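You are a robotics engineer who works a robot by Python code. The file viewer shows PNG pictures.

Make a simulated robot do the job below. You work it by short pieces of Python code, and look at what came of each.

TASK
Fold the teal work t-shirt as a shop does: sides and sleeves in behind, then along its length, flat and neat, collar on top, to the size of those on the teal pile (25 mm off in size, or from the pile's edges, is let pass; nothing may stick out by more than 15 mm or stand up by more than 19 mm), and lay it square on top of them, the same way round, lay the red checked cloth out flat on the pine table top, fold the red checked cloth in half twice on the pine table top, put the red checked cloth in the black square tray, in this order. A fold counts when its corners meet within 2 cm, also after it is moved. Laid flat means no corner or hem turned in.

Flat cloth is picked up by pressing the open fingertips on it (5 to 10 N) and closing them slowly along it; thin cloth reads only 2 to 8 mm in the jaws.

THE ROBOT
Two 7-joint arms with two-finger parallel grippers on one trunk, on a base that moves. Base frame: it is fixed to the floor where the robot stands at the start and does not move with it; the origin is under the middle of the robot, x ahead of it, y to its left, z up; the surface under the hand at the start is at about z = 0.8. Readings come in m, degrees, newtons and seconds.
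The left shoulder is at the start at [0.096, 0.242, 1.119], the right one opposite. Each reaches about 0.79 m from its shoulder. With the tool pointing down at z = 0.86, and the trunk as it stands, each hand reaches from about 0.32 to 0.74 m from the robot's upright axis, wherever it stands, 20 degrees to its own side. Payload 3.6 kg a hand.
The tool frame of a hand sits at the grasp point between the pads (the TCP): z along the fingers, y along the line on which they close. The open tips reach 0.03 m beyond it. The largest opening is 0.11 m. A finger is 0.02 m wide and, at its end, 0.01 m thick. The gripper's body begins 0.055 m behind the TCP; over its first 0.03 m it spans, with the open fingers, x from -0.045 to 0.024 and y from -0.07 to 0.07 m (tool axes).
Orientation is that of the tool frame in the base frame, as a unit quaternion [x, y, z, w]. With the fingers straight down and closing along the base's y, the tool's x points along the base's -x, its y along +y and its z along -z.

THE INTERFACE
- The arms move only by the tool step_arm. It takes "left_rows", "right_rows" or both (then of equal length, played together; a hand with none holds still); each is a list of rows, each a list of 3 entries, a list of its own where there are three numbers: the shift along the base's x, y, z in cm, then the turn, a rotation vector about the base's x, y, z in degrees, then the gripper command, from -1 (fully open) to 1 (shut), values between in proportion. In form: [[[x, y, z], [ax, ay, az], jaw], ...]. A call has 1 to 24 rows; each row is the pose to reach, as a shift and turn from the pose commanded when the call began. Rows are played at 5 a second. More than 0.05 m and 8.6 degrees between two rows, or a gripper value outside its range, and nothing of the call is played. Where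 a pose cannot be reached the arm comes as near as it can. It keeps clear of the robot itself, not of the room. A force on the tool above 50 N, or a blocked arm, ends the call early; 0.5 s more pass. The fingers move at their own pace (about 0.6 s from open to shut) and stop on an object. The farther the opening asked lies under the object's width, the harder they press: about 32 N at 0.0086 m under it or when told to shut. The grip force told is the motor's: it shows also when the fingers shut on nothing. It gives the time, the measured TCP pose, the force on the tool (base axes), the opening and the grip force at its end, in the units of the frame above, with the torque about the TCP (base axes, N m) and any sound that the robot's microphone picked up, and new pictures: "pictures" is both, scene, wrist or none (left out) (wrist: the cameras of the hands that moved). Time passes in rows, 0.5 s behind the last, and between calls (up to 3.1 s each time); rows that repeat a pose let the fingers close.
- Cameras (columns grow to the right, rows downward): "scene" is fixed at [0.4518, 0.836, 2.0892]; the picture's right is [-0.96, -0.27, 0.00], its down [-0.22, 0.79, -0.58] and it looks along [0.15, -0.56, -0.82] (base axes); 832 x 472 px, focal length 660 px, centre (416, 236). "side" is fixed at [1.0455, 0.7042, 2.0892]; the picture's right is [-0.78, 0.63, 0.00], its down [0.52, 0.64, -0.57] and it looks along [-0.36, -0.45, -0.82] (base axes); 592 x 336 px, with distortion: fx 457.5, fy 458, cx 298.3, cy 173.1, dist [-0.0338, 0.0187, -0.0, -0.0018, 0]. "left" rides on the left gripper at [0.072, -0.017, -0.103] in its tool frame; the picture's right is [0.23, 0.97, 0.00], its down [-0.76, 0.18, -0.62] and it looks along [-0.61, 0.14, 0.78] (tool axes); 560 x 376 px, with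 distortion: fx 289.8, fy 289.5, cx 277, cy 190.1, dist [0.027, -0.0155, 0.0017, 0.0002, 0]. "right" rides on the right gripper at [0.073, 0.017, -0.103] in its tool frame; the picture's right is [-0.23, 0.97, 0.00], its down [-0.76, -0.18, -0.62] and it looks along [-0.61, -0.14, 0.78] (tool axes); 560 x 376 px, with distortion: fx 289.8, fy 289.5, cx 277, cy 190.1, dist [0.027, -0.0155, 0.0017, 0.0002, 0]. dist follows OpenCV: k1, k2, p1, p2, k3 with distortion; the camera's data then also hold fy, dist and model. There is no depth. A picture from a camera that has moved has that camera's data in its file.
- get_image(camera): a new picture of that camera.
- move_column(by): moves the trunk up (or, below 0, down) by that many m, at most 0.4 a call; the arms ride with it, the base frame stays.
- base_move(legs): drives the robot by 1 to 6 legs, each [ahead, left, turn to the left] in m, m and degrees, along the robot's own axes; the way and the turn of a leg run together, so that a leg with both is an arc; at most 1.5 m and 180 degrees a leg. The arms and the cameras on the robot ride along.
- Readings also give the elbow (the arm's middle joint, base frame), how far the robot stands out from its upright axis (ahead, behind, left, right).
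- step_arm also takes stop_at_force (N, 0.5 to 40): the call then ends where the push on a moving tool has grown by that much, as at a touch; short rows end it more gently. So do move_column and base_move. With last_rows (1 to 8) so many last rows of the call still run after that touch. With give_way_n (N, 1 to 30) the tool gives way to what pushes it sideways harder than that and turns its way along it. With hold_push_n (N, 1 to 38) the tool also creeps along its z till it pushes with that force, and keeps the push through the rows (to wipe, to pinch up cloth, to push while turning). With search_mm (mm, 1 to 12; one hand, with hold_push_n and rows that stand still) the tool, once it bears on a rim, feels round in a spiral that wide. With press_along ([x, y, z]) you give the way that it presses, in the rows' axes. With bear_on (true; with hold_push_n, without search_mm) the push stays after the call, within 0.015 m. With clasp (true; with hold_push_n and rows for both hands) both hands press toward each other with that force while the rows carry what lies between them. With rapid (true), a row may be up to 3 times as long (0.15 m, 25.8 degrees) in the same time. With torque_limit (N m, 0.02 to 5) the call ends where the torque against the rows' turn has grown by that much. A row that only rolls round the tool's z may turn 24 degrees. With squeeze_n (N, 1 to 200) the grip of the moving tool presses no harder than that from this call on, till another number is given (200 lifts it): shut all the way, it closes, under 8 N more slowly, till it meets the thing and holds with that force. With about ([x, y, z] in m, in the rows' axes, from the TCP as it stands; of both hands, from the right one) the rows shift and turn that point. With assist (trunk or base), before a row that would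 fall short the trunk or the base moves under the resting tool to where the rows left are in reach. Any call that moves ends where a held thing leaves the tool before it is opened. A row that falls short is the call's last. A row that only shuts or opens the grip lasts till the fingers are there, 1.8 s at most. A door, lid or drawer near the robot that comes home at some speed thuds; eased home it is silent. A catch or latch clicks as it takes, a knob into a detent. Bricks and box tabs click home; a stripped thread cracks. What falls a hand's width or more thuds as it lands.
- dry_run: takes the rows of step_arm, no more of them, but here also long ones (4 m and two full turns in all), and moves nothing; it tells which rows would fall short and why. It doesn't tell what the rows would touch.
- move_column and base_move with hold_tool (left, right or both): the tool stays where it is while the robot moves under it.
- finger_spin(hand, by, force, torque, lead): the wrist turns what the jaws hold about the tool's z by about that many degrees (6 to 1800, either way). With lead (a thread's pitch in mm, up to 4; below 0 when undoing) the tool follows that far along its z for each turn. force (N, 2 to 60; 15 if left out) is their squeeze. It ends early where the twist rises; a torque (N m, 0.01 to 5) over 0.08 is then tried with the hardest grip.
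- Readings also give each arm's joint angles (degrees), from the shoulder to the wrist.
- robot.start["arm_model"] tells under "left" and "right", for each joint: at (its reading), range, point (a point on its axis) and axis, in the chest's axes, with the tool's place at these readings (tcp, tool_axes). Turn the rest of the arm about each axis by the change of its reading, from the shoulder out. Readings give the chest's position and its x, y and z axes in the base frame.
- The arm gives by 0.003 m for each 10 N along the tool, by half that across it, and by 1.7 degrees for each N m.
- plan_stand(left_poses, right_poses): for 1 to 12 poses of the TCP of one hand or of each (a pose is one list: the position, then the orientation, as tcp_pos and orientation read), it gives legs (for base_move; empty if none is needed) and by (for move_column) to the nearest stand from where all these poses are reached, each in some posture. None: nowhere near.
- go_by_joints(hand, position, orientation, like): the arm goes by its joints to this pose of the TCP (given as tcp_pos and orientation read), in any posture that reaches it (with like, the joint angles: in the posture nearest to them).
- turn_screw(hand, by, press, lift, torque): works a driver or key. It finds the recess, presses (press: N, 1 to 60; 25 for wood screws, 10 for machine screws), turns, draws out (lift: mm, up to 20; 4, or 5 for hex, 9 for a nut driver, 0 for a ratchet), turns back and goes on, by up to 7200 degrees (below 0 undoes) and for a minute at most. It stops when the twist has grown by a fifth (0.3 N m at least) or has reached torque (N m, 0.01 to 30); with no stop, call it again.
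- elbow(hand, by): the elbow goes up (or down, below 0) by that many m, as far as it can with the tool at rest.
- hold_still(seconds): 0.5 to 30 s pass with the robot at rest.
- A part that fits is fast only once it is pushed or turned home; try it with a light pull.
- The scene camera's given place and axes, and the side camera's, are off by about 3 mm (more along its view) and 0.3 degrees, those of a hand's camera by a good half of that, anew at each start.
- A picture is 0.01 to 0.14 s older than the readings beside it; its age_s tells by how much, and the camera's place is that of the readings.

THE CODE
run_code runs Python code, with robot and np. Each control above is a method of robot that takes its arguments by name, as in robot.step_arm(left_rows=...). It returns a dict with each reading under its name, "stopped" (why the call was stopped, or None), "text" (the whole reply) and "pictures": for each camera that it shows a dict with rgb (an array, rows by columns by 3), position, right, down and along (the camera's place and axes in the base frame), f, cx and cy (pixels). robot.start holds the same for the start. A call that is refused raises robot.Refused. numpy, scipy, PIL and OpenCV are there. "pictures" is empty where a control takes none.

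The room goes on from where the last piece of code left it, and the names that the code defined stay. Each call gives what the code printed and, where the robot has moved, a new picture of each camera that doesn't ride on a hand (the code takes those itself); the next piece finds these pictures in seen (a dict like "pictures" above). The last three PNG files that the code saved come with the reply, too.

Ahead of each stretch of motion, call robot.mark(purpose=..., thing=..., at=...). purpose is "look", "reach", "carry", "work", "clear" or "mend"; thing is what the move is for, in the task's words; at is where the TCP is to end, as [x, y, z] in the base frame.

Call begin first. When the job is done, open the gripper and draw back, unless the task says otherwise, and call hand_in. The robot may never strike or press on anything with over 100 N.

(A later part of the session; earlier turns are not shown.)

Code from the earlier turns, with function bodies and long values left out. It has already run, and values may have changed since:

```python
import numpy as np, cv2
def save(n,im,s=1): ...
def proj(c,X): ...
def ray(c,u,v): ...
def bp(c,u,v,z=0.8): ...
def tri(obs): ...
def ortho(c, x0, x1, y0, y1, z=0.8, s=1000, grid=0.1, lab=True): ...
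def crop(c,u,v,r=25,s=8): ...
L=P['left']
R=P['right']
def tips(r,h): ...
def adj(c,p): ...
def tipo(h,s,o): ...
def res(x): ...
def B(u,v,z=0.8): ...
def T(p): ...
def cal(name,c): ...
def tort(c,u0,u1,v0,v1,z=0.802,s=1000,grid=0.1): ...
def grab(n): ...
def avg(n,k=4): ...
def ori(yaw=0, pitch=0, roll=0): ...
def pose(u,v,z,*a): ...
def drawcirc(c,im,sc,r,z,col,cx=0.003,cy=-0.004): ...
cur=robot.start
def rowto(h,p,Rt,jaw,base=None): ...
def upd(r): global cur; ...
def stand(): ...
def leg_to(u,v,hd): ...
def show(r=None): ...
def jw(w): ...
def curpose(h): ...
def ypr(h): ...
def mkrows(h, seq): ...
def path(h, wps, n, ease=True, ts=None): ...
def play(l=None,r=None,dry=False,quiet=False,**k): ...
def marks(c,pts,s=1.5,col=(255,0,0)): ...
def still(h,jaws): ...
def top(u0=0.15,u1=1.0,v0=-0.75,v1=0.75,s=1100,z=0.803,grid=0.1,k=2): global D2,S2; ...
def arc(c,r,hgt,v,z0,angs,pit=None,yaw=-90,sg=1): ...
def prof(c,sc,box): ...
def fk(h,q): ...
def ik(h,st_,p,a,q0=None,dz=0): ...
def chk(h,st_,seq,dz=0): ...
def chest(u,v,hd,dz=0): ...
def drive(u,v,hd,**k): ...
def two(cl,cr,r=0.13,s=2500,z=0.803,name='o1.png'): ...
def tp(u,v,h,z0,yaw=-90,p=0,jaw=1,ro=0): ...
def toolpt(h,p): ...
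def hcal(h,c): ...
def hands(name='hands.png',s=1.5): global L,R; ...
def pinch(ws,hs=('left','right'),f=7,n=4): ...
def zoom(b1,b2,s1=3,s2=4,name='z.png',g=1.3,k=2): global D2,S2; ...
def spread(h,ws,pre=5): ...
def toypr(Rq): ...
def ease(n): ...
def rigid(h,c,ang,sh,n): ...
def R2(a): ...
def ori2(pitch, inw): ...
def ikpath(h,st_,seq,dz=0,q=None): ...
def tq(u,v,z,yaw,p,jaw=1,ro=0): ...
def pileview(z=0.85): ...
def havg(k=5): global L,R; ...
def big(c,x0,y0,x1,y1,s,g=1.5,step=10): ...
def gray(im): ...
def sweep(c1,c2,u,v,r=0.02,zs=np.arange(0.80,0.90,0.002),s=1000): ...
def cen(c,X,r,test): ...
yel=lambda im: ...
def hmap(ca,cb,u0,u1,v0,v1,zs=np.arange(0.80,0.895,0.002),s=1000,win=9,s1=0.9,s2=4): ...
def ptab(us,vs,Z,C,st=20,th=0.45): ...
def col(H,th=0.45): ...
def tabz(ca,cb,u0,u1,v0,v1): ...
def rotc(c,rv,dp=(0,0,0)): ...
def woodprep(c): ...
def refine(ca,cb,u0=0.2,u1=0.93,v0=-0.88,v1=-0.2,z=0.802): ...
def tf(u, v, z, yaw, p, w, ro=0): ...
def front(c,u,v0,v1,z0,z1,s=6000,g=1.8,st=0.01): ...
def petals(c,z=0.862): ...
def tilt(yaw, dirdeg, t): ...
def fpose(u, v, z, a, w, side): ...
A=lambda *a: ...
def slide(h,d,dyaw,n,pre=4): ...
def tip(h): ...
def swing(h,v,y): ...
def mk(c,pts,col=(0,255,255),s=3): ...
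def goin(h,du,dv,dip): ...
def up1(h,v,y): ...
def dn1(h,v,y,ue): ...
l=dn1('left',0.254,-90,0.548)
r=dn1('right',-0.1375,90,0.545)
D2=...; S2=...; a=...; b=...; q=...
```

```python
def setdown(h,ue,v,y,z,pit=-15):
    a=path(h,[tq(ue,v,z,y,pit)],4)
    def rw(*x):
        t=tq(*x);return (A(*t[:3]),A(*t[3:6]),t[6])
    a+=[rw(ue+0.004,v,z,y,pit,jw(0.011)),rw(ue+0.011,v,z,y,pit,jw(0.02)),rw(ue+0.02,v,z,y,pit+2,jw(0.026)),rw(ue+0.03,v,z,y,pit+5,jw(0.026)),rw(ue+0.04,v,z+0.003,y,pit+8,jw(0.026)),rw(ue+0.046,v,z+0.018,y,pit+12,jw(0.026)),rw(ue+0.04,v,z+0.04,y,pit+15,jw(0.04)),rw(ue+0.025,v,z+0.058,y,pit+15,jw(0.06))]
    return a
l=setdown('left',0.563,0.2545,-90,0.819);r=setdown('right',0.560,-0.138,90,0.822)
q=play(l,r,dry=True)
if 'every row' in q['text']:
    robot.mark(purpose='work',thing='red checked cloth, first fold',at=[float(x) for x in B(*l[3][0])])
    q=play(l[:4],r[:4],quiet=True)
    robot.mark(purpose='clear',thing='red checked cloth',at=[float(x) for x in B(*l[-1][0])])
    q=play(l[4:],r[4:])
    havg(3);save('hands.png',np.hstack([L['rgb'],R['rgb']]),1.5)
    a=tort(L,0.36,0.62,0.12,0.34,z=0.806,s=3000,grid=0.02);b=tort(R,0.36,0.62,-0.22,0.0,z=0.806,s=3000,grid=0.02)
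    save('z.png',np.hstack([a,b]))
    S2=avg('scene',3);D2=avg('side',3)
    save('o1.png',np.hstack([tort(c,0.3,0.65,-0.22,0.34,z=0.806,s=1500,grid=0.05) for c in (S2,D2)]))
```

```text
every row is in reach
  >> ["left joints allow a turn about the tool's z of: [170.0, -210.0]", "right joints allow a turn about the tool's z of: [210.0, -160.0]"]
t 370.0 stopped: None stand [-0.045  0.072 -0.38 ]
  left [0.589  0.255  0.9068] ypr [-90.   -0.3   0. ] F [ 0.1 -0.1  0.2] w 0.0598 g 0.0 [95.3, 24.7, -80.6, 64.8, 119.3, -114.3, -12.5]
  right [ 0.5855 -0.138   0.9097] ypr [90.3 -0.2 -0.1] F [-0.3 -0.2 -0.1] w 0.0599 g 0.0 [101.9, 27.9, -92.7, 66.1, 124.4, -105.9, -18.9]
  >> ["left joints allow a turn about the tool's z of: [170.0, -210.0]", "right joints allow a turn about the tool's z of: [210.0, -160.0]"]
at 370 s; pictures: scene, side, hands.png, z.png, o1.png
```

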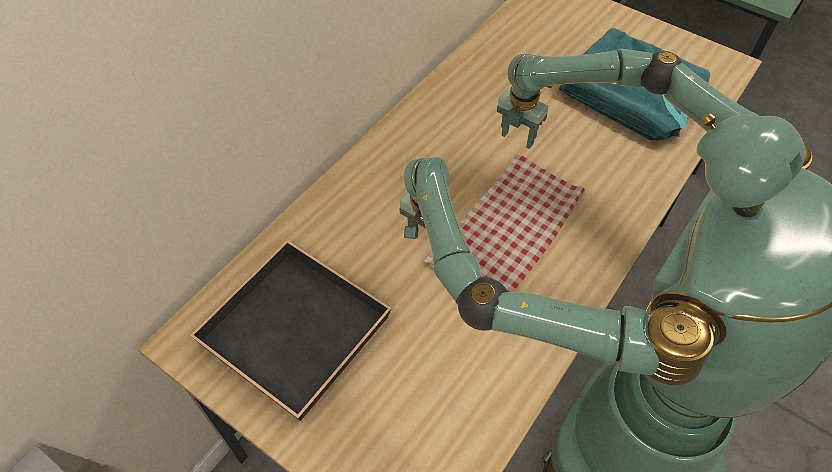

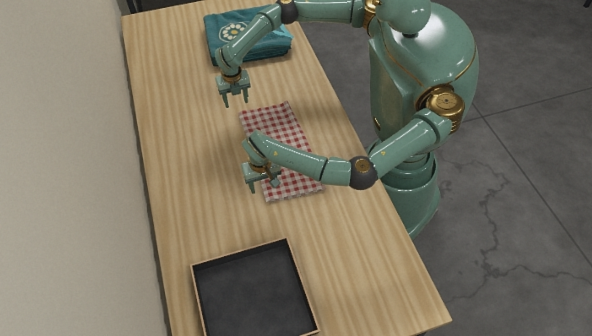

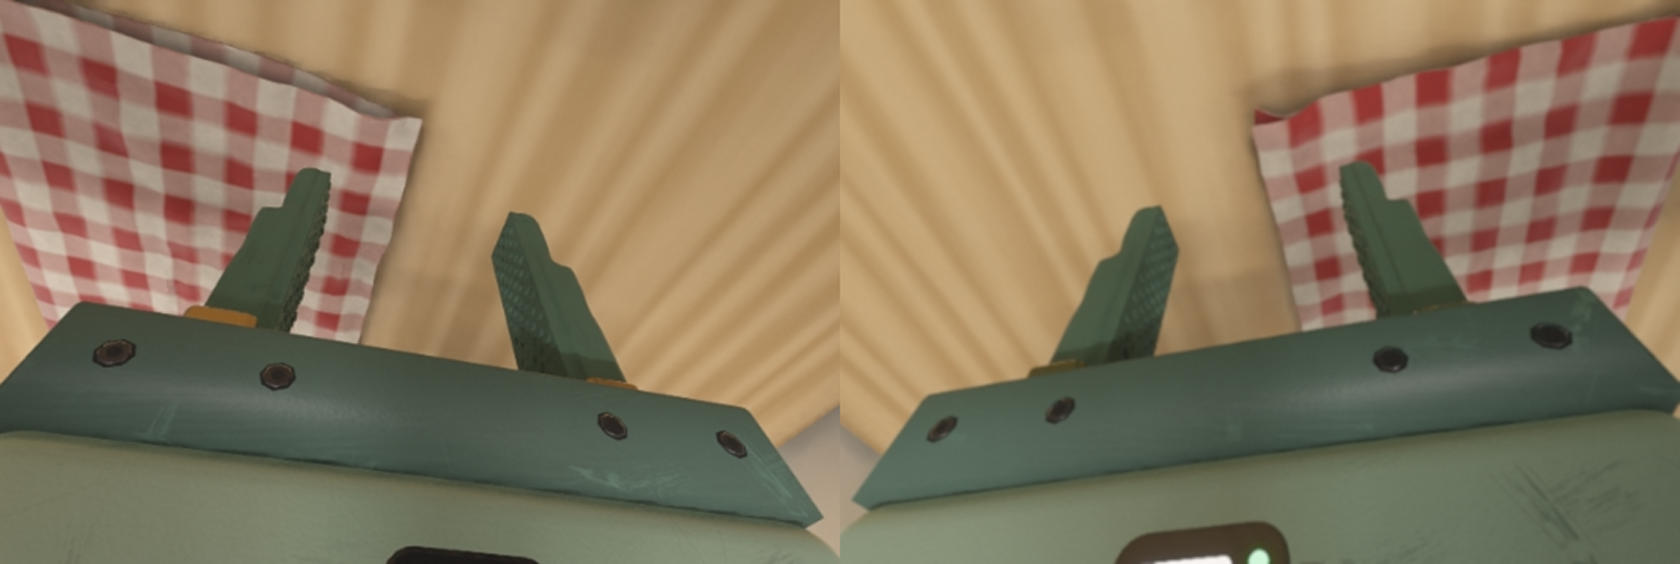

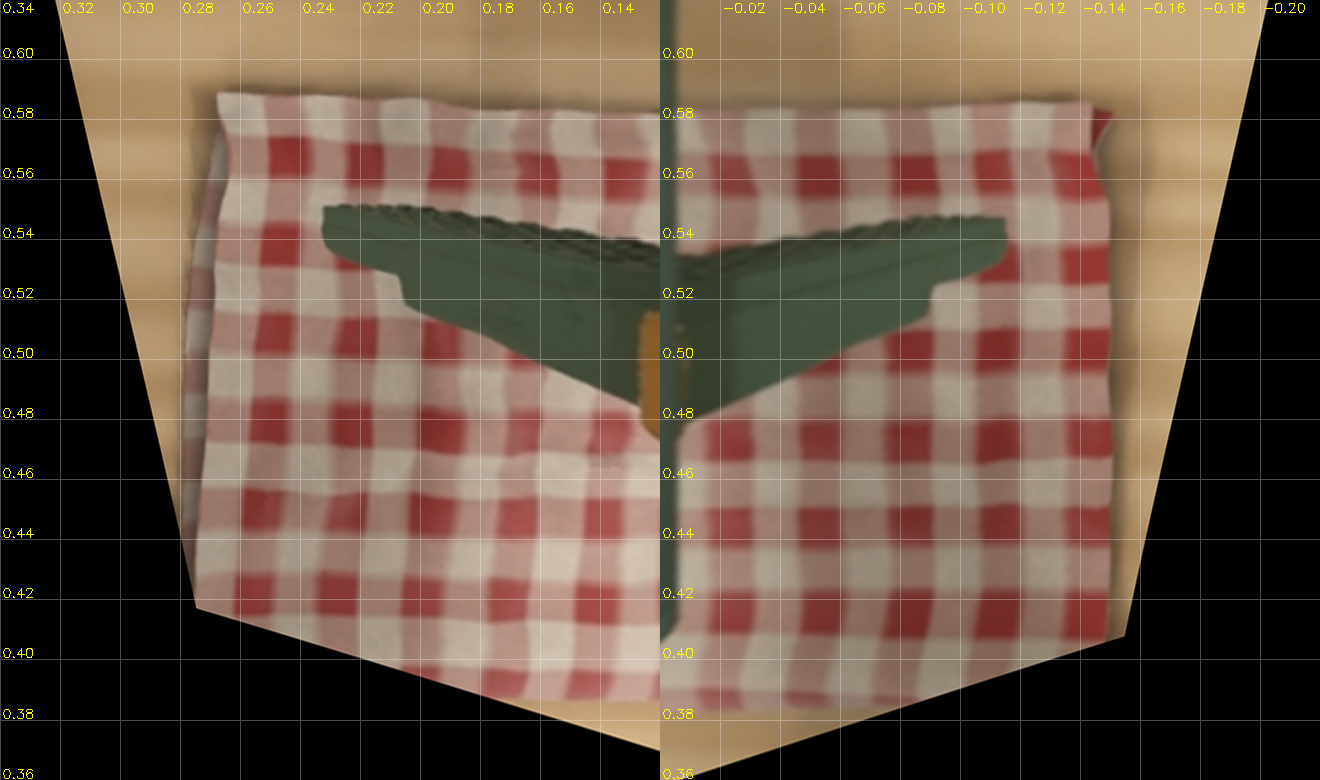

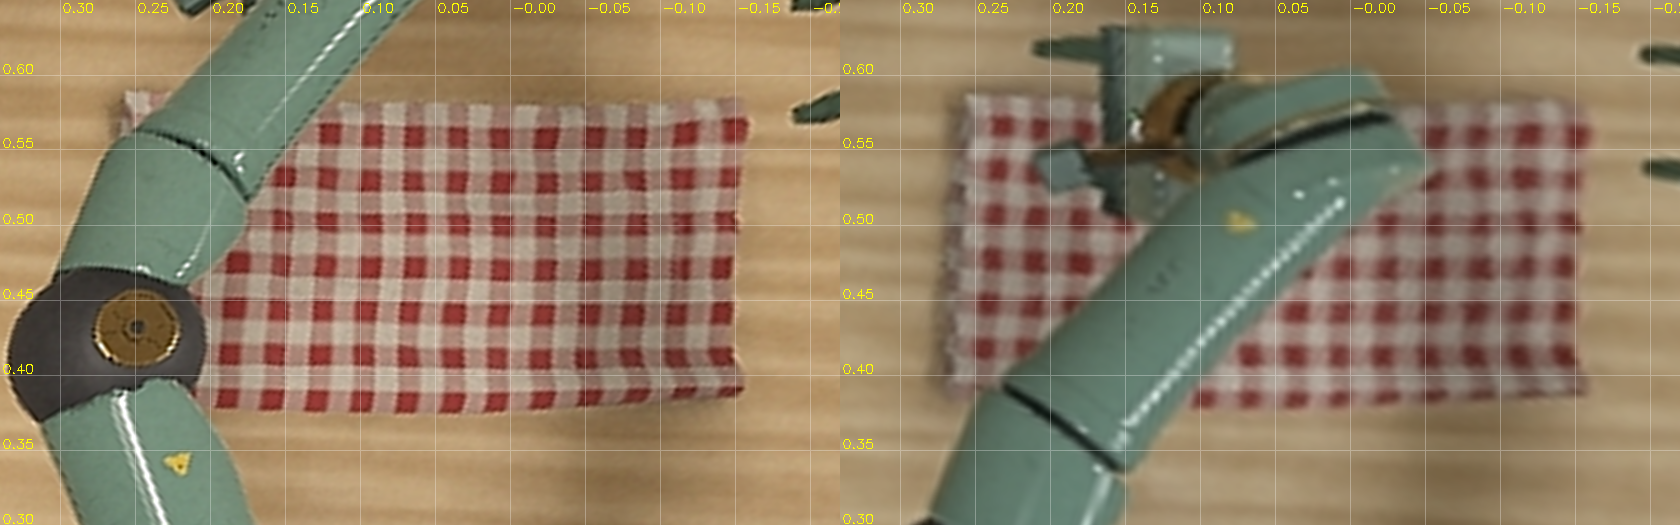

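```python
C0=A(0.484,0.062)
def rotposes(h,s,sg,C1,d=0.155,z=0.84):
    th=sg*90*s;c=C0+(C1-C0)*s;k=1 if h=='left' else -1
    p=c+k*d*A(-np.sin(np.radians(th)),np.cos(np.radians(th)))
    return (A(*p,z),A(-90*k+th,0,0),-1)
for sg,C1 in((1,A(0.381,0.062)),(-1,A(0.381,0.072))):
    l=[rotposes('left',s,sg,C1) for s in np.linspace(0,1,13)];r=[rotposes('right',s,sg,C1) for s in np.linspace(0,1,13)]
    print(sg);q=play(l,r,dry=True)
    for h,x in(('left',l),('right',r)): chk(h,(-0.045,0.072,-0.38),[(p.round(3),a) for p,a,j in x[::3]])
```

```text
1
left hand would fall short: row 10, 11, 12, 13 (row 10: the arm would meet the robot's body; short by 0.005 m and 2.0 degrees; the last pose is in reach with the trunk moved by 0.1 m; with assist the robot looks for a place from which the rows are in reach)
   left [0.484 0.217 0.84 ] [-90.   0.   0.] [  87.   33.  -85.   94.  111. -106.    5.] 0.0 0.0
   left [0.399 0.205 0.84 ] [-67.5   0.    0. ] [  89.   38.  -91.  114.  109. -104.   42.] 0.0 0.0
   left [0.323 0.172 0.84 ] [-45.   0.   0.] [  92.   34.  -98.  127.  107. -102.   82.] 0.0 0.0
   left [0.264 0.121 0.84 ] [-22.5   0.    0. ] [  94.   21. -103.  131.  105. -100.  121.] 0.0 0.0
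   left [0.226 0.062 0.84 ] [0. 0. 0.] [  96.    6. -105.  127.  106.  -98.  154.] 0.0 0.0
   right [ 0.484 -0.093  0.84 ] [90.  0.  0.] [ 95.  34. -97.  94. 113. -96.  -1.] 0.0 0.0
   right [ 0.518 -0.081  0.84 ] [112.5   0.    0. ] [ 93.  29. -93.  83. 113. -99. -28.] 0.0 0.0
   right [ 0.542 -0.048  0.84 ] [135.   0.   0.] [  92.   21.  -89.   73.  113. -101.  -52.] 0.0 0.0
   right [0.55  0.003 0.84 ] [157.5   0.    0. ] [  91.   11.  -87.   64.  112. -103.  -73.] 0.0 0.0
   right [0.536 0.062 0.84 ] [180.   0.   0.] [  90.    3.  -86.   60.  110. -105.  -91.] 0.0 0.0
-1
right hand would fall short: row 11, 12, 13 (row 11: the arm would meet the robot's body; short by 0.022 m and 7.0 degrees; the last pose is in reach with the trunk moved by 0.1 m; with assist the robot looks for a place from which the rows are in reach)
   left [0.484 0.217 0.84 ] [-90.   0.   0.] [  87.   33.  -85.   94.  111. -106.    5.] 0.0 0.0
   left [0.518 0.208 0.84 ] [-112.5    0.     0. ] [  86.   27.  -81.   83.  110. -109.  -23.] 0.0 0.0
   left [0.542 0.177 0.84 ] [-135.    0.    0.] [  85.   19.  -78.   72.  109. -110.  -47.] 0.0 0.0
   left [0.55  0.129 0.84 ] [-157.5    0.     0. ] [  85.   10.  -77.   64.  107. -111.  -70.] 0.0 0.0
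   left [0.536 0.072 0.84 ] [-180.    0.    0.] [  85.    2.  -76.   59.  105. -112.  -88.] 0.0 0.0
   right [ 0.484 -0.093  0.84 ] [90.  0.  0.] [ 95.  34. -97.  94. 113. -96.  -1.] 0.0 0.0
   right [ 0.399 -0.079  0.84 ] [67.5  0.   0. ] [  98.   39. -102.  114.  109.  -93.   37.] 0.0 0.0
   right [ 0.323 -0.043  0.84 ] [45.  0.  0.] [ 101.   34. -107.  128.  105.  -91.   77.] 0.0 0.0
   right [0.264 0.01  0.84 ] [22.5  0.   0. ] [ 102.   20. -110.  132.  103.  -90.  117.] 0.0 0.0
   right [0.226 0.072 0.84 ] [0. 0. 0.] [ 104.    4. -110.  128.  104.  -87.  150.] 0.0 0.0
at 370 s; pictures: scene, side
```

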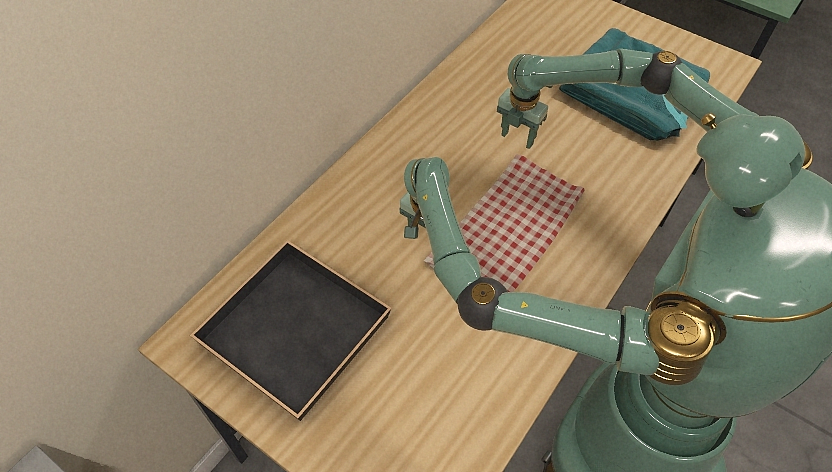

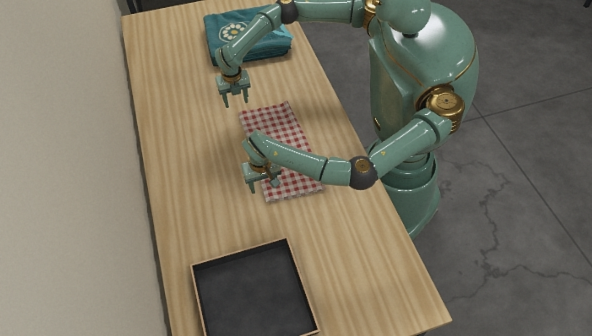

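```python
def rotposes(h,s,sg,C1,d=0.155,z=0.84,off=0):
    th=sg*90*s;c=C0+(C1-C0)*s;k=1 if h=='left' else -1
    p=c+k*d*A(-np.sin(np.radians(th)),np.cos(np.radians(th)))
    return (A(p[0]+off,p[1],z),A(-90*k+th,0,0),-1)
for off in(0.055,0.075):
  for sg,C1,dl,dr in((-1,A(0.381,0.12),0.14,0.15),(-1,A(0.381,0.16),0.14,0.15),(1,A(0.381,0.02),0.15,0.14)):
    l=[rotposes('left',s,sg,C1,dl,off=off) for s in np.linspace(0,1,13)];r=[rotposes('right',s,sg,C1,dr,off=off) for s in np.linspace(0,1,13)]
    print(off,sg,C1);q=play(l,r,dry=True)
    for h,x in(('left',l),('right',r)): chk(h,(-0.045,0.072,-0.38),[(p.round(3),a) for p,a,j in x[8::4]])
```

```text
0.055 -1 [0.381 0.12 ]
every row is in reach
   left [0.592 0.171 0.84 ] [-150.    0.    0.] [  88.   10.  -78.   50.  107. -107.  -76.] 0.0 0.0
   left [0.576 0.12  0.84 ] [-180.    0.    0.] [  87.    4.  -77.   50.  106. -108. -100.] 0.0 0.0
   right [0.34  0.026 0.84 ] [30.  0.  0.] [ 103.   20. -108.  117.  108.  -88.   94.] 0.0 0.0
   right [0.286 0.12  0.84 ] [0. 0. 0.] [ 106.   -1. -110.  111.  110.  -83.  135.] 0.0 0.0
0.055 -1 [0.381 0.16 ]
every row is in reach
   left [0.592 0.197 0.84 ] [-150.    0.    0.] [  87.   14.  -77.   54.  107. -108.  -77.] 0.0 0.0
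   left [0.576 0.16  0.84 ] [-180.    0.    0.] [  86.   11.  -76.   57.  106. -110. -100.] 0.0 0.0
   right [0.34  0.052 0.84 ] [30.  0.  0.] [ 104.   14. -108.  113.  109.  -87.   94.] 0.0 0.0
   right [0.286 0.16  0.84 ] [0. 0. 0.] [ 107.   -8. -110.  103.  113.  -82.  134.] 0.0 0.0
0.055 1 [0.381 0.02 ]
every row is in reach
   left [0.34  0.109 0.84 ] [-30.   0.   0.] [  95.   21. -100.  117.  108.  -99.   98.] 0.0 0.0
   left [0.286 0.02  0.84 ] [0. 0. 0.] [  98.    2. -104.  111.  110.  -94.  139.] 0.0 0.0
   right [ 0.592 -0.036  0.84 ] [150.   0.   0.] [  92.   10.  -88.   50.  114. -101.  -79.] 0.0 0.0
   right [0.576 0.02  0.84 ] [180.   0.   0.] [  91.    4.  -86.   49.  112. -103. -103.] 0.0 0.0
0.075 -1 [0.381 0.12 ]
every row is in reach
   left [0.612 0.171 0.84 ] [-150.    0.    0.] [  90.    4.  -79.   38.  107. -104.  -84.] 0.0 0.0
   left [0.596 0.12  0.84 ] [-180.    0.    0.] [  89.   -1.  -78.   38.  106. -105. -108.] 0.0 0.0
   right [0.36  0.026 0.84 ] [30.  0.  0.] [ 103.   20. -108.  113.  109.  -87.   89.] 0.0 0.0
   right [0.306 0.12  0.84 ] [0. 0. 0.] [ 107.    0. -110.  108.  111.  -82.  131.] 0.0 0.0
0.075 -1 [0.381 0.16 ]
every row is in reach
   left [0.612 0.197 0.84 ] [-150.    0.    0.] [  89.    9.  -78.   42.  107. -105.  -84.] 0.0 0.0
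   left [0.596 0.16  0.84 ] [-180.    0.    0.] [  88.    7.  -77.   46.  106. -107. -107.] 0.0 0.0
   right [0.36  0.052 0.84 ] [30.  0.  0.] [ 104.   14. -108.  109.  111.  -86.   90.] 0.0 0.0
   right [0.306 0.16  0.84 ] [0. 0. 0.] [ 107.   -7. -110.  100.  114.  -81.  129.] 0.0 0.0
0.075 1 [0.381 0.02 ]
every row is in reach
   left [0.36  0.109 0.84 ] [-30.   0.   0.] [ 95.  21. -99. 113. 109. -98.  94.] 0.0 0.0
   left [0.306 0.02  0.84 ] [0. 0. 0.] [  99.    3. -103.  108.  110.  -94.  135.] 0.0 0.0
   right [ 0.612 -0.036  0.84 ] [150.   0.   0.] [  93.    4.  -89.   36.  115. -100.  -87.] 0.0 0.0
   right [0.596 0.02  0.84 ] [180.   0.   0.] [  92.   -2.  -88.   36.  113. -101. -111.] 0.0 0.0
at 370 s; pictures: scene, side
```

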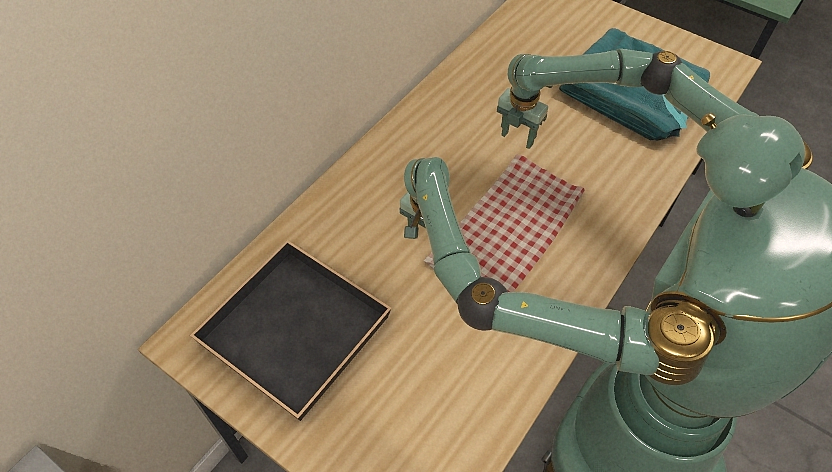

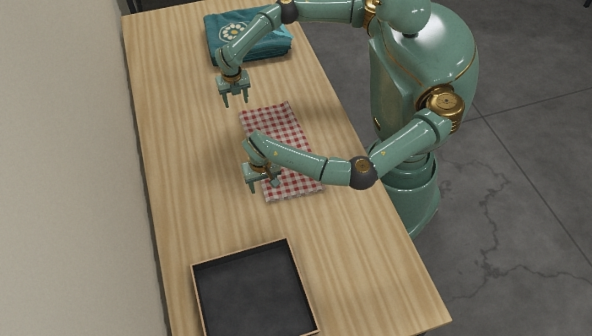

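```python
robot.mark(purpose='reach',thing='red checked cloth, both ends',at=[float(x) for x in B(0.485,0.207,0.845)])
q=drive(-0.11,0.072,-0.38)
l=path('left',[(0.492,0.215,0.875,-90,0,0,-1),(0.486,0.207,0.846,-90,0,0,-1)],6);r=path('right',[(0.49,-0.098,0.877,90,0,0,-1),(0.484,-0.09,0.848,90,0,0,-1)],6)
q=play(l,r)
havg(3);save('hands.png',np.hstack([L['rgb'],R['rgb']]),1.5)
a=tort(L,0.36,0.62,0.12,0.34,z=0.808,s=3000,grid=0.02);b=tort(R,0.36,0.62,-0.22,0.0,z=0.808,s=3000,grid=0.02)
save('z.png',np.hstack([a,b]))
S2=avg('scene',3);D2=avg('side',3)
save('o1.png',np.hstack([tort(c,0.3,0.65,-0.22,0.34,z=0.808,s=1500,grid=0.05) for c in (S2,D2)]))
```

```text
t 371.2 stopped: None stand [-0.103  0.073 -0.48 ]
  left [0.5229 0.2551 0.9077] ypr [-90.   -0.3   0. ] F [ 0.1  0.  -0.1] w 0.0598 g 0.0 [95.3, 24.7, -80.5, 64.8, 119.4, -114.3, -12.5]
  right [ 0.5195 -0.1377  0.9102] ypr [90.3 -0.2 -0.1] F [-0.2 -0.5  0.3] w 0.0599 g 0.0 [101.9, 27.9, -92.7, 66.0, 124.5, -105.9, -19.1]
t 372.9 stopped: None stand [-0.103  0.073 -0.48 ]
  left [0.4864 0.2068 0.8452] ypr [-90.1  -0.1   0.1] F [ 0.2 -0.   0. ] w 0.11 g 0.1 [88.8, 23.4, -83.0, 73.9, 111.8, -107.0, -5.7]
  right [ 0.4847 -0.0898  0.8473] ypr [89.9 -0.2 -0. ] F [ 0.   0.  -0.1] w 0.1099 g 0.2 [95.9, 26.7, -94.5, 75.5, 116.2, -97.9, -11.2]
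  >> ["left joints allow a turn about the tool's z of: [170.0, -200.0]", "right joints allow a turn about the tool's z of: [210.0, -170.0]"]
at 373 s; pictures: scene, side, hands.png, z.png, o1.png
```

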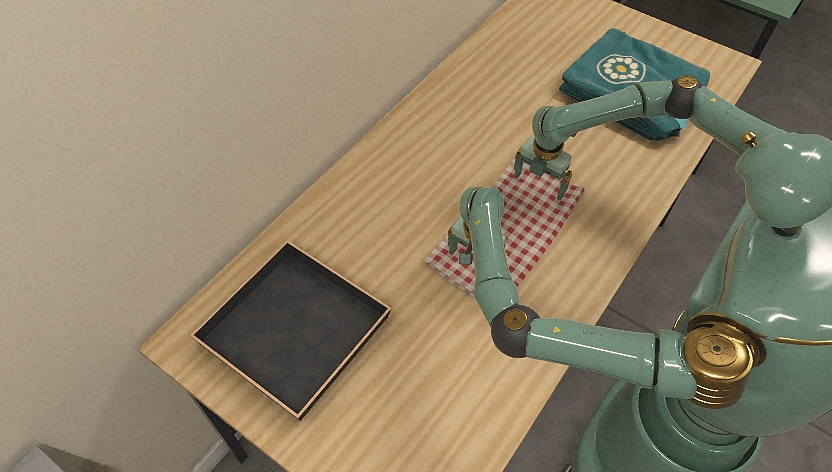

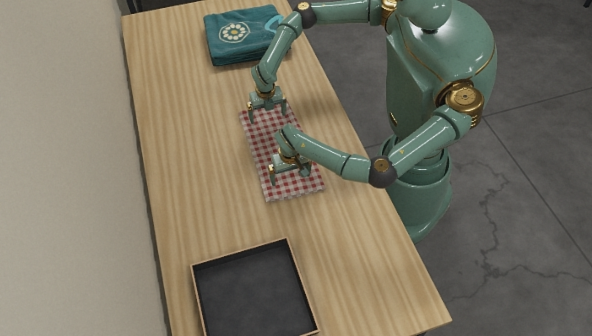

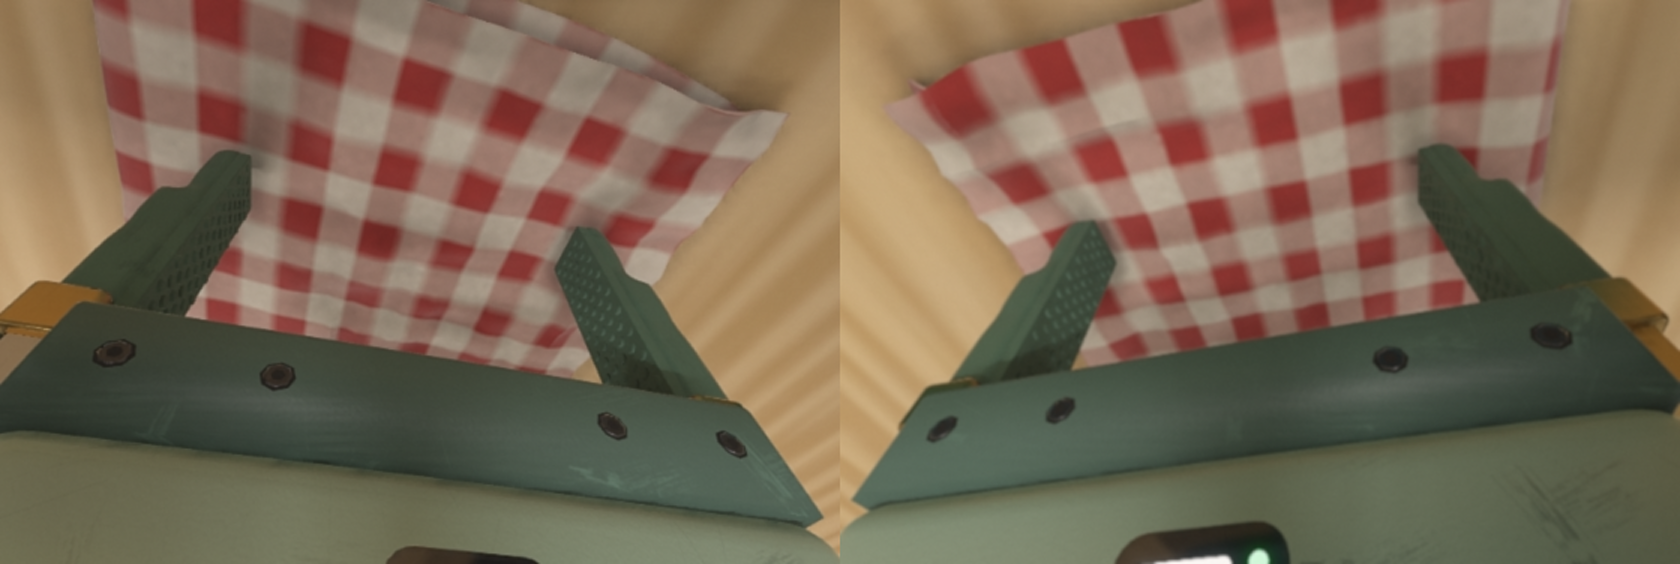

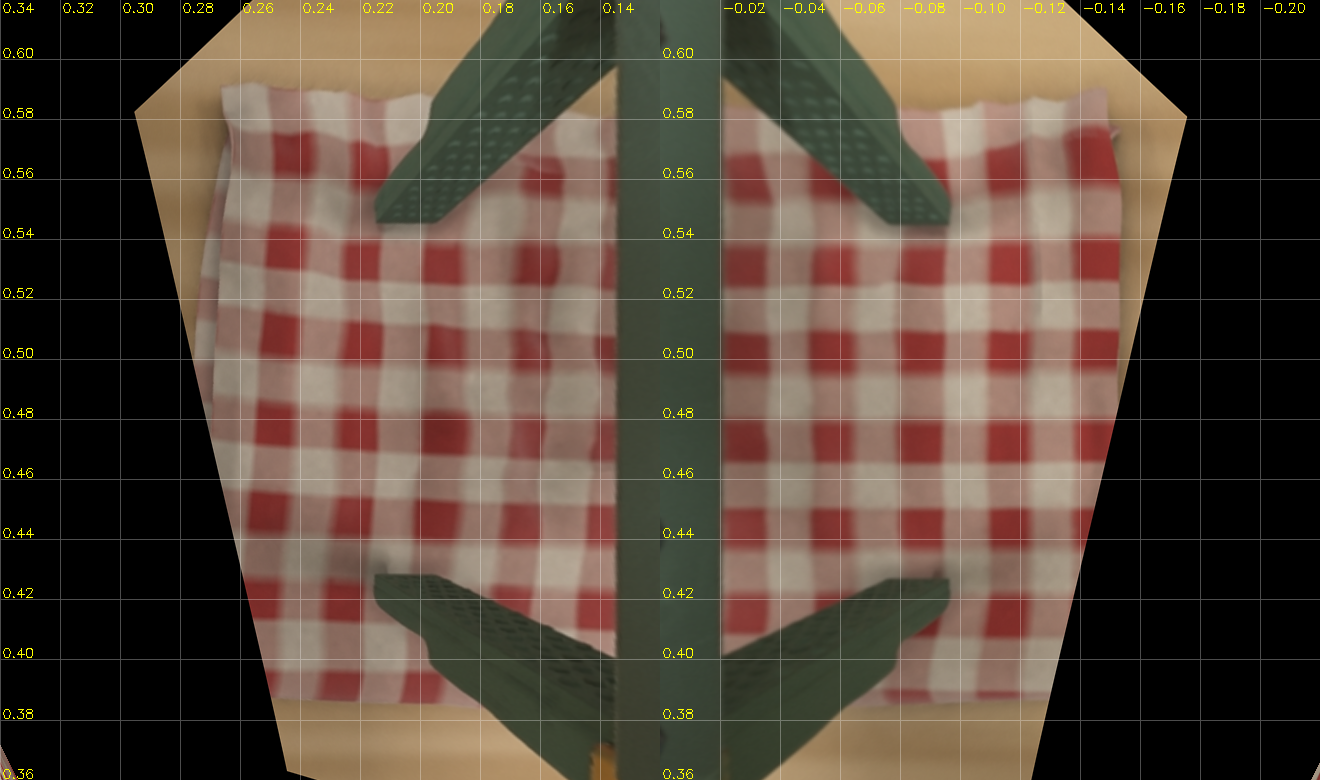

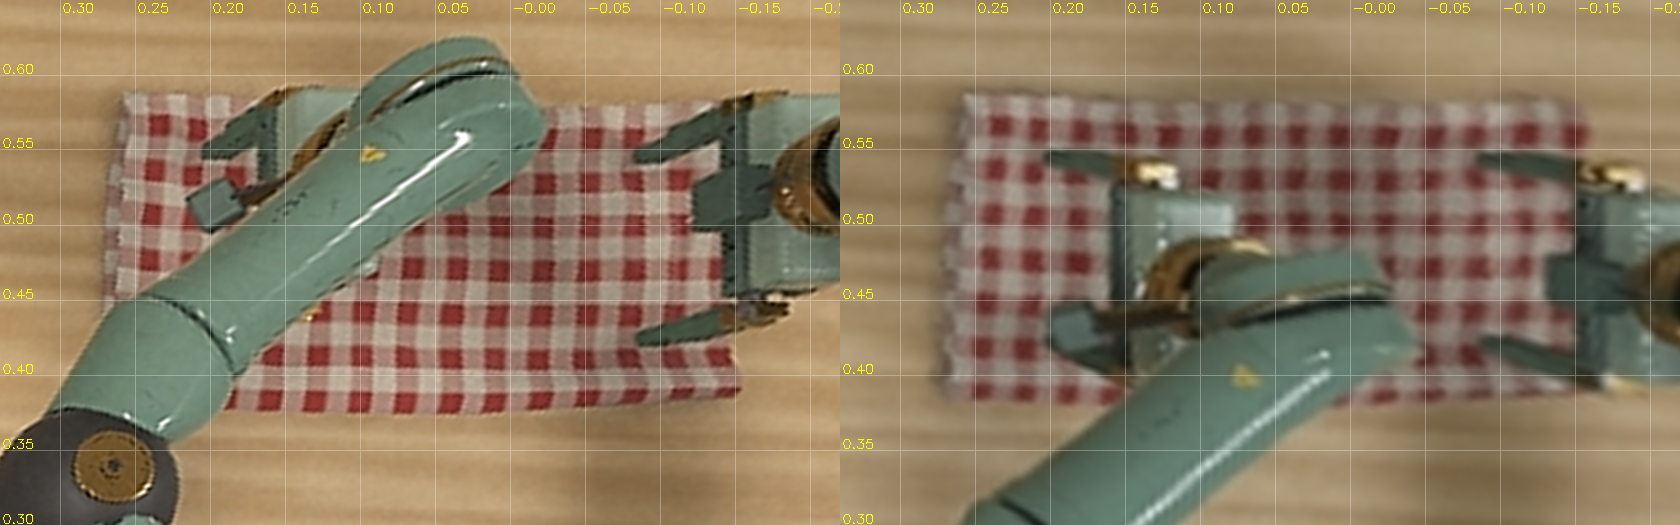

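```python
pl,pr=curpose('left')[0],curpose('right')[0]
Cc=(pl+pr)[:2]/2;SH=A(0.376,0.105)-Cc
fr=0.36
l=still('left',[-1]*5)+rigid('left',Cc,-90*fr,(*(SH*fr),0),8);r=still('right',[-1]*5)+rigid('right',Cc,-90*fr,(*(SH*fr),0),8)
q=play(rigid('left',Cc,-90,(*SH,0),16),rigid('right',Cc,-90,(*SH,0),16),dry=True)
if 'every row' in q['text']:
    robot.mark(purpose='work',thing='red checked cloth, turn it for the second fold',at=[float(x) for x in B(0.524,0.105,0.836)])
    q=play(l,r,hold_push_n=3.5,press_along=[0,0,-1])
    havg(3);save('hands.png',np.hstack([L['rgb'],R['rgb']]),1.5)
    S2=avg('scene',3);D2=avg('side',3)
    save('o1.png',np.hstack([tort(c,0.15,0.7,-0.22,0.34,z=0.808,s=1400,grid=0.05) for c in (S2,D2)]))
```

```text
every row is in reach
t 376.0 stopped: None stand [-0.103  0.073 -0.48 ]
  left [0.5262 0.1999 0.8333] ypr [-1.224e+02 -1.000e-01 -1.000e-01] F [-0.7  1.1  4.4] w 0.11 g 0.0 [86.5, 14.7, -77.2, 56.1, 106.9, -107.5, -47.8]
  right [ 0.3653 -0.0501  0.8354] ypr [57.6 -0.1  0.3] F [ 1.2 -0.7  3.4] w 0.1098 g 0.1 [99.3, 32.2, -103.2, 106.2, 110.4, -91.0, 44.0]
  >> ["left joints allow a turn about the tool's z of: [120.0, -230.0]", "right joints allow a turn about the tool's z of: [150.0, -230.0]"]
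at 376 s; pictures: scene, side, hands.png, o1.png
```

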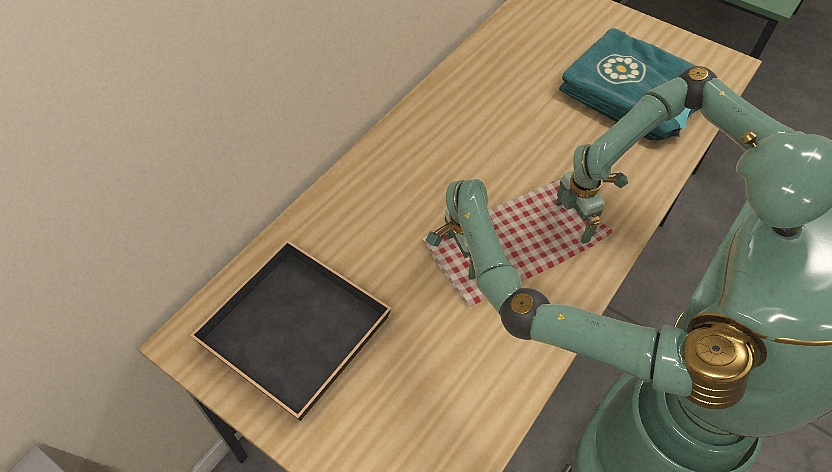

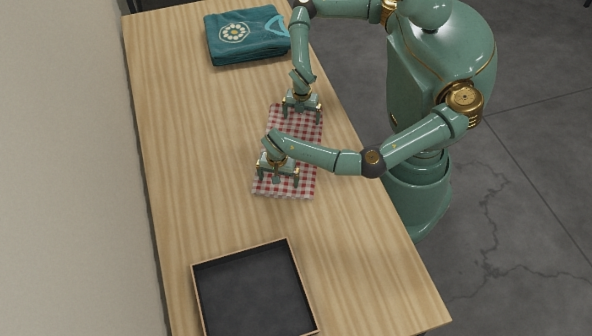

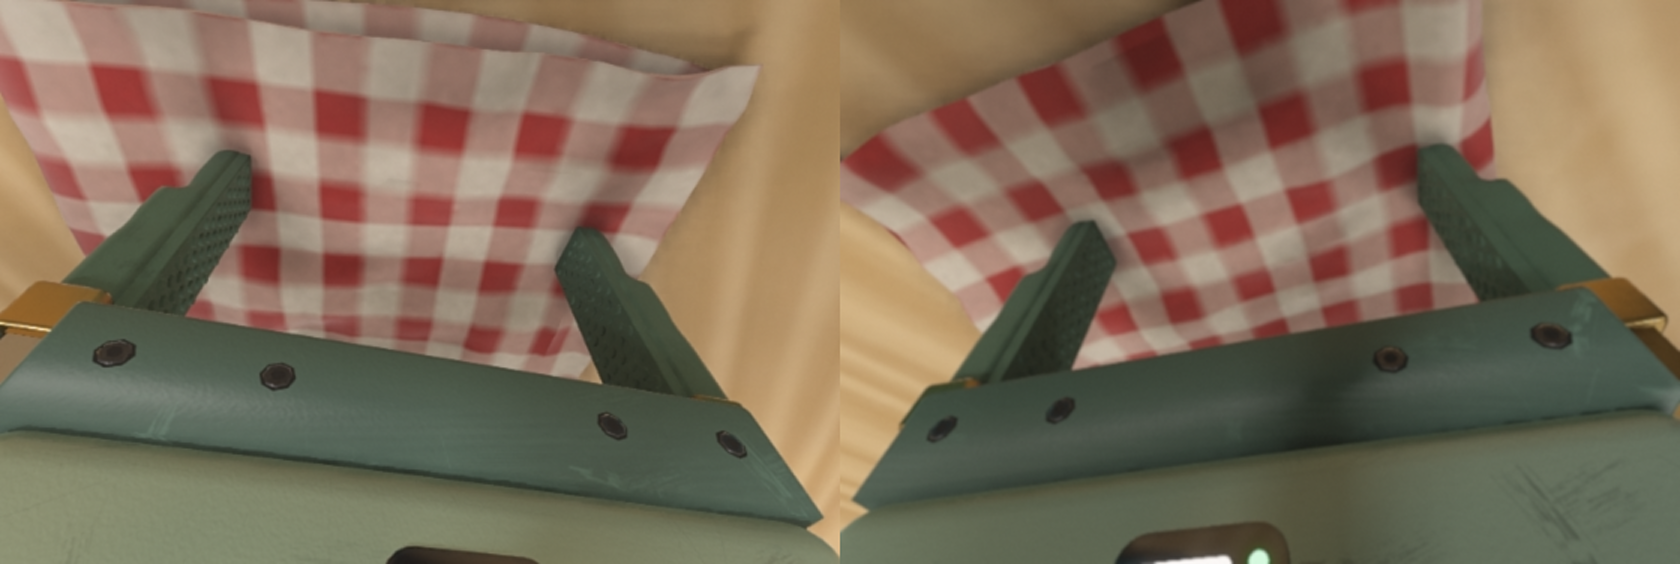

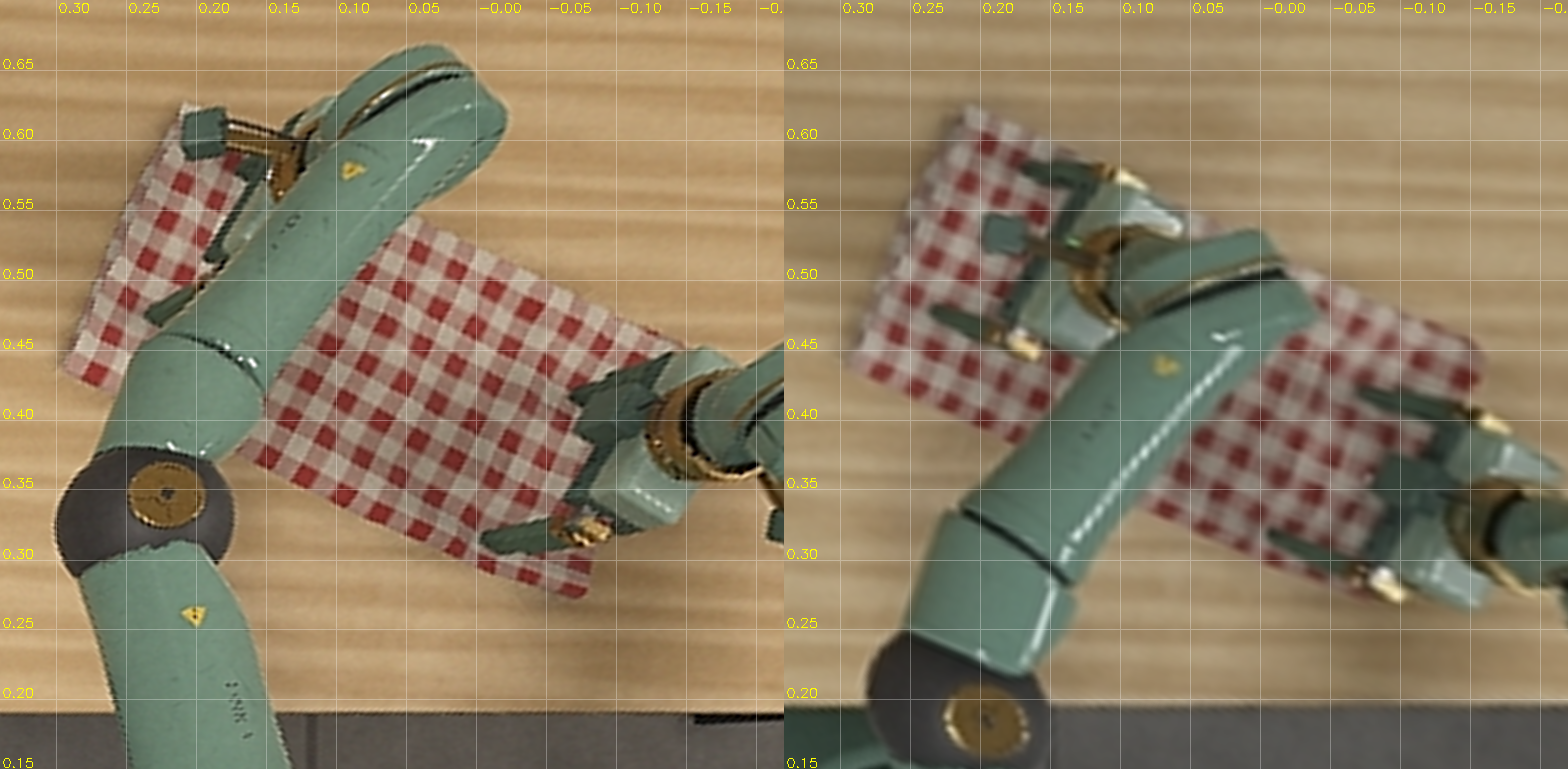

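```python
a=tort(L,0.40,0.66,0.10,0.32,z=0.808,s=3000,grid=0.02);b=tort(R,0.24,0.50,-0.19,0.03,z=0.808,s=3000,grid=0.02)
H=min(len(a),len(b));save('z.png',np.hstack([a[:H],b[:H]]))
```

```text
at 376 s; pictures: z.png
```

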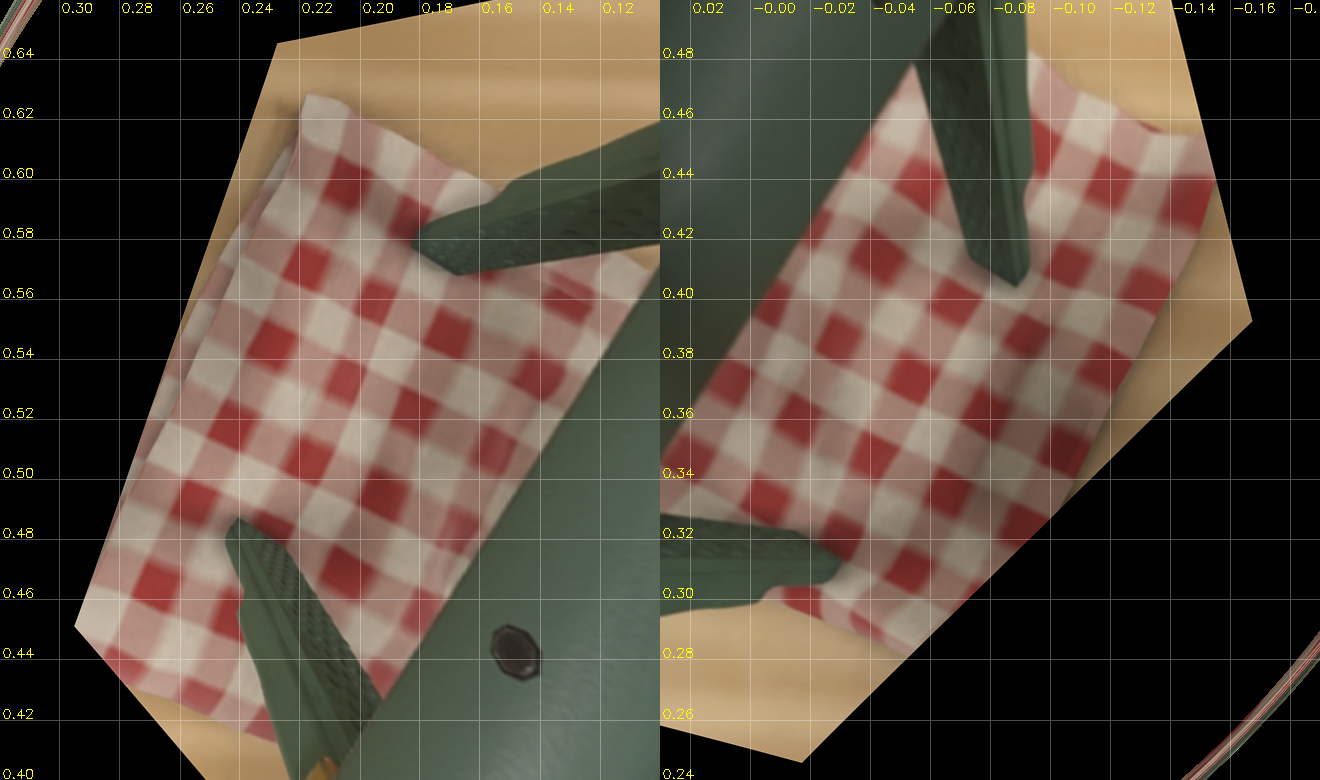

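```python
pl,pr=curpose('left')[0],curpose('right')[0]
Cc=(pl+pr)[:2]/2;SH=A(0.379,0.105)-Cc
l=rigid('left',Cc,-65.5,(*SH,0),15);r=rigid('right',Cc,-65.5,(*SH,0),15)
q=play(l,r,dry=True)
if 'every row' in q['text']:
    robot.mark(purpose='work',thing='red checked cloth, turn it for the second fold',at=[float(x) for x in B(*l[-1][0])])
    q=play(l,r,hold_push_n=3.5,press_along=[0,0,-1])
    havg(3);save('hands.png',np.hstack([L['rgb'],R['rgb']]),1.5)
    S2=avg('scene',3);D2=avg('side',3)
    save('o1.png',np.hstack([tort(c,0.12,0.65,-0.12,0.34,z=0.808,s=1600,grid=0.05) for c in (S2,D2)]))
    a=tort(L,0.46,0.64,-0.02,0.24,z=0.808,s=3000,grid=0.02);b=tort(R,0.13,0.31,-0.02,0.24,z=0.808,s=3000,grid=0.02)
    H=min(len(a),len(b));save('z.png',np.hstack([a[:H],b[:H]]))
```

```text
every row is in reach
t 379.4 stopped: None stand [-0.103  0.073 -0.48 ]
  left [0.5256 0.084  0.8345] ypr [171.9   0.4   0.4] F [ 1.3 -0.3  3. ] w 0.11 g 0.1 [87.1, -7.0, -72.2, 34.5, 99.1, -107.0, -114.1]
  right [0.232  0.1273 0.8353] ypr [-8.1  0.1  0.2] F [-0.4 -1.4  3.9] w 0.1098 g 0.1 [106.7, -1.5, -110.7, 109.5, 110.3, -81.5, 141.8]
  >> ["left joints allow a turn about the tool's z of: [50.0, -290.0]", "right joints allow a turn about the tool's z of: [60.0, -340.0]"]
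at 379 s; pictures: scene, side, hands.png, o1.png, z.png
```

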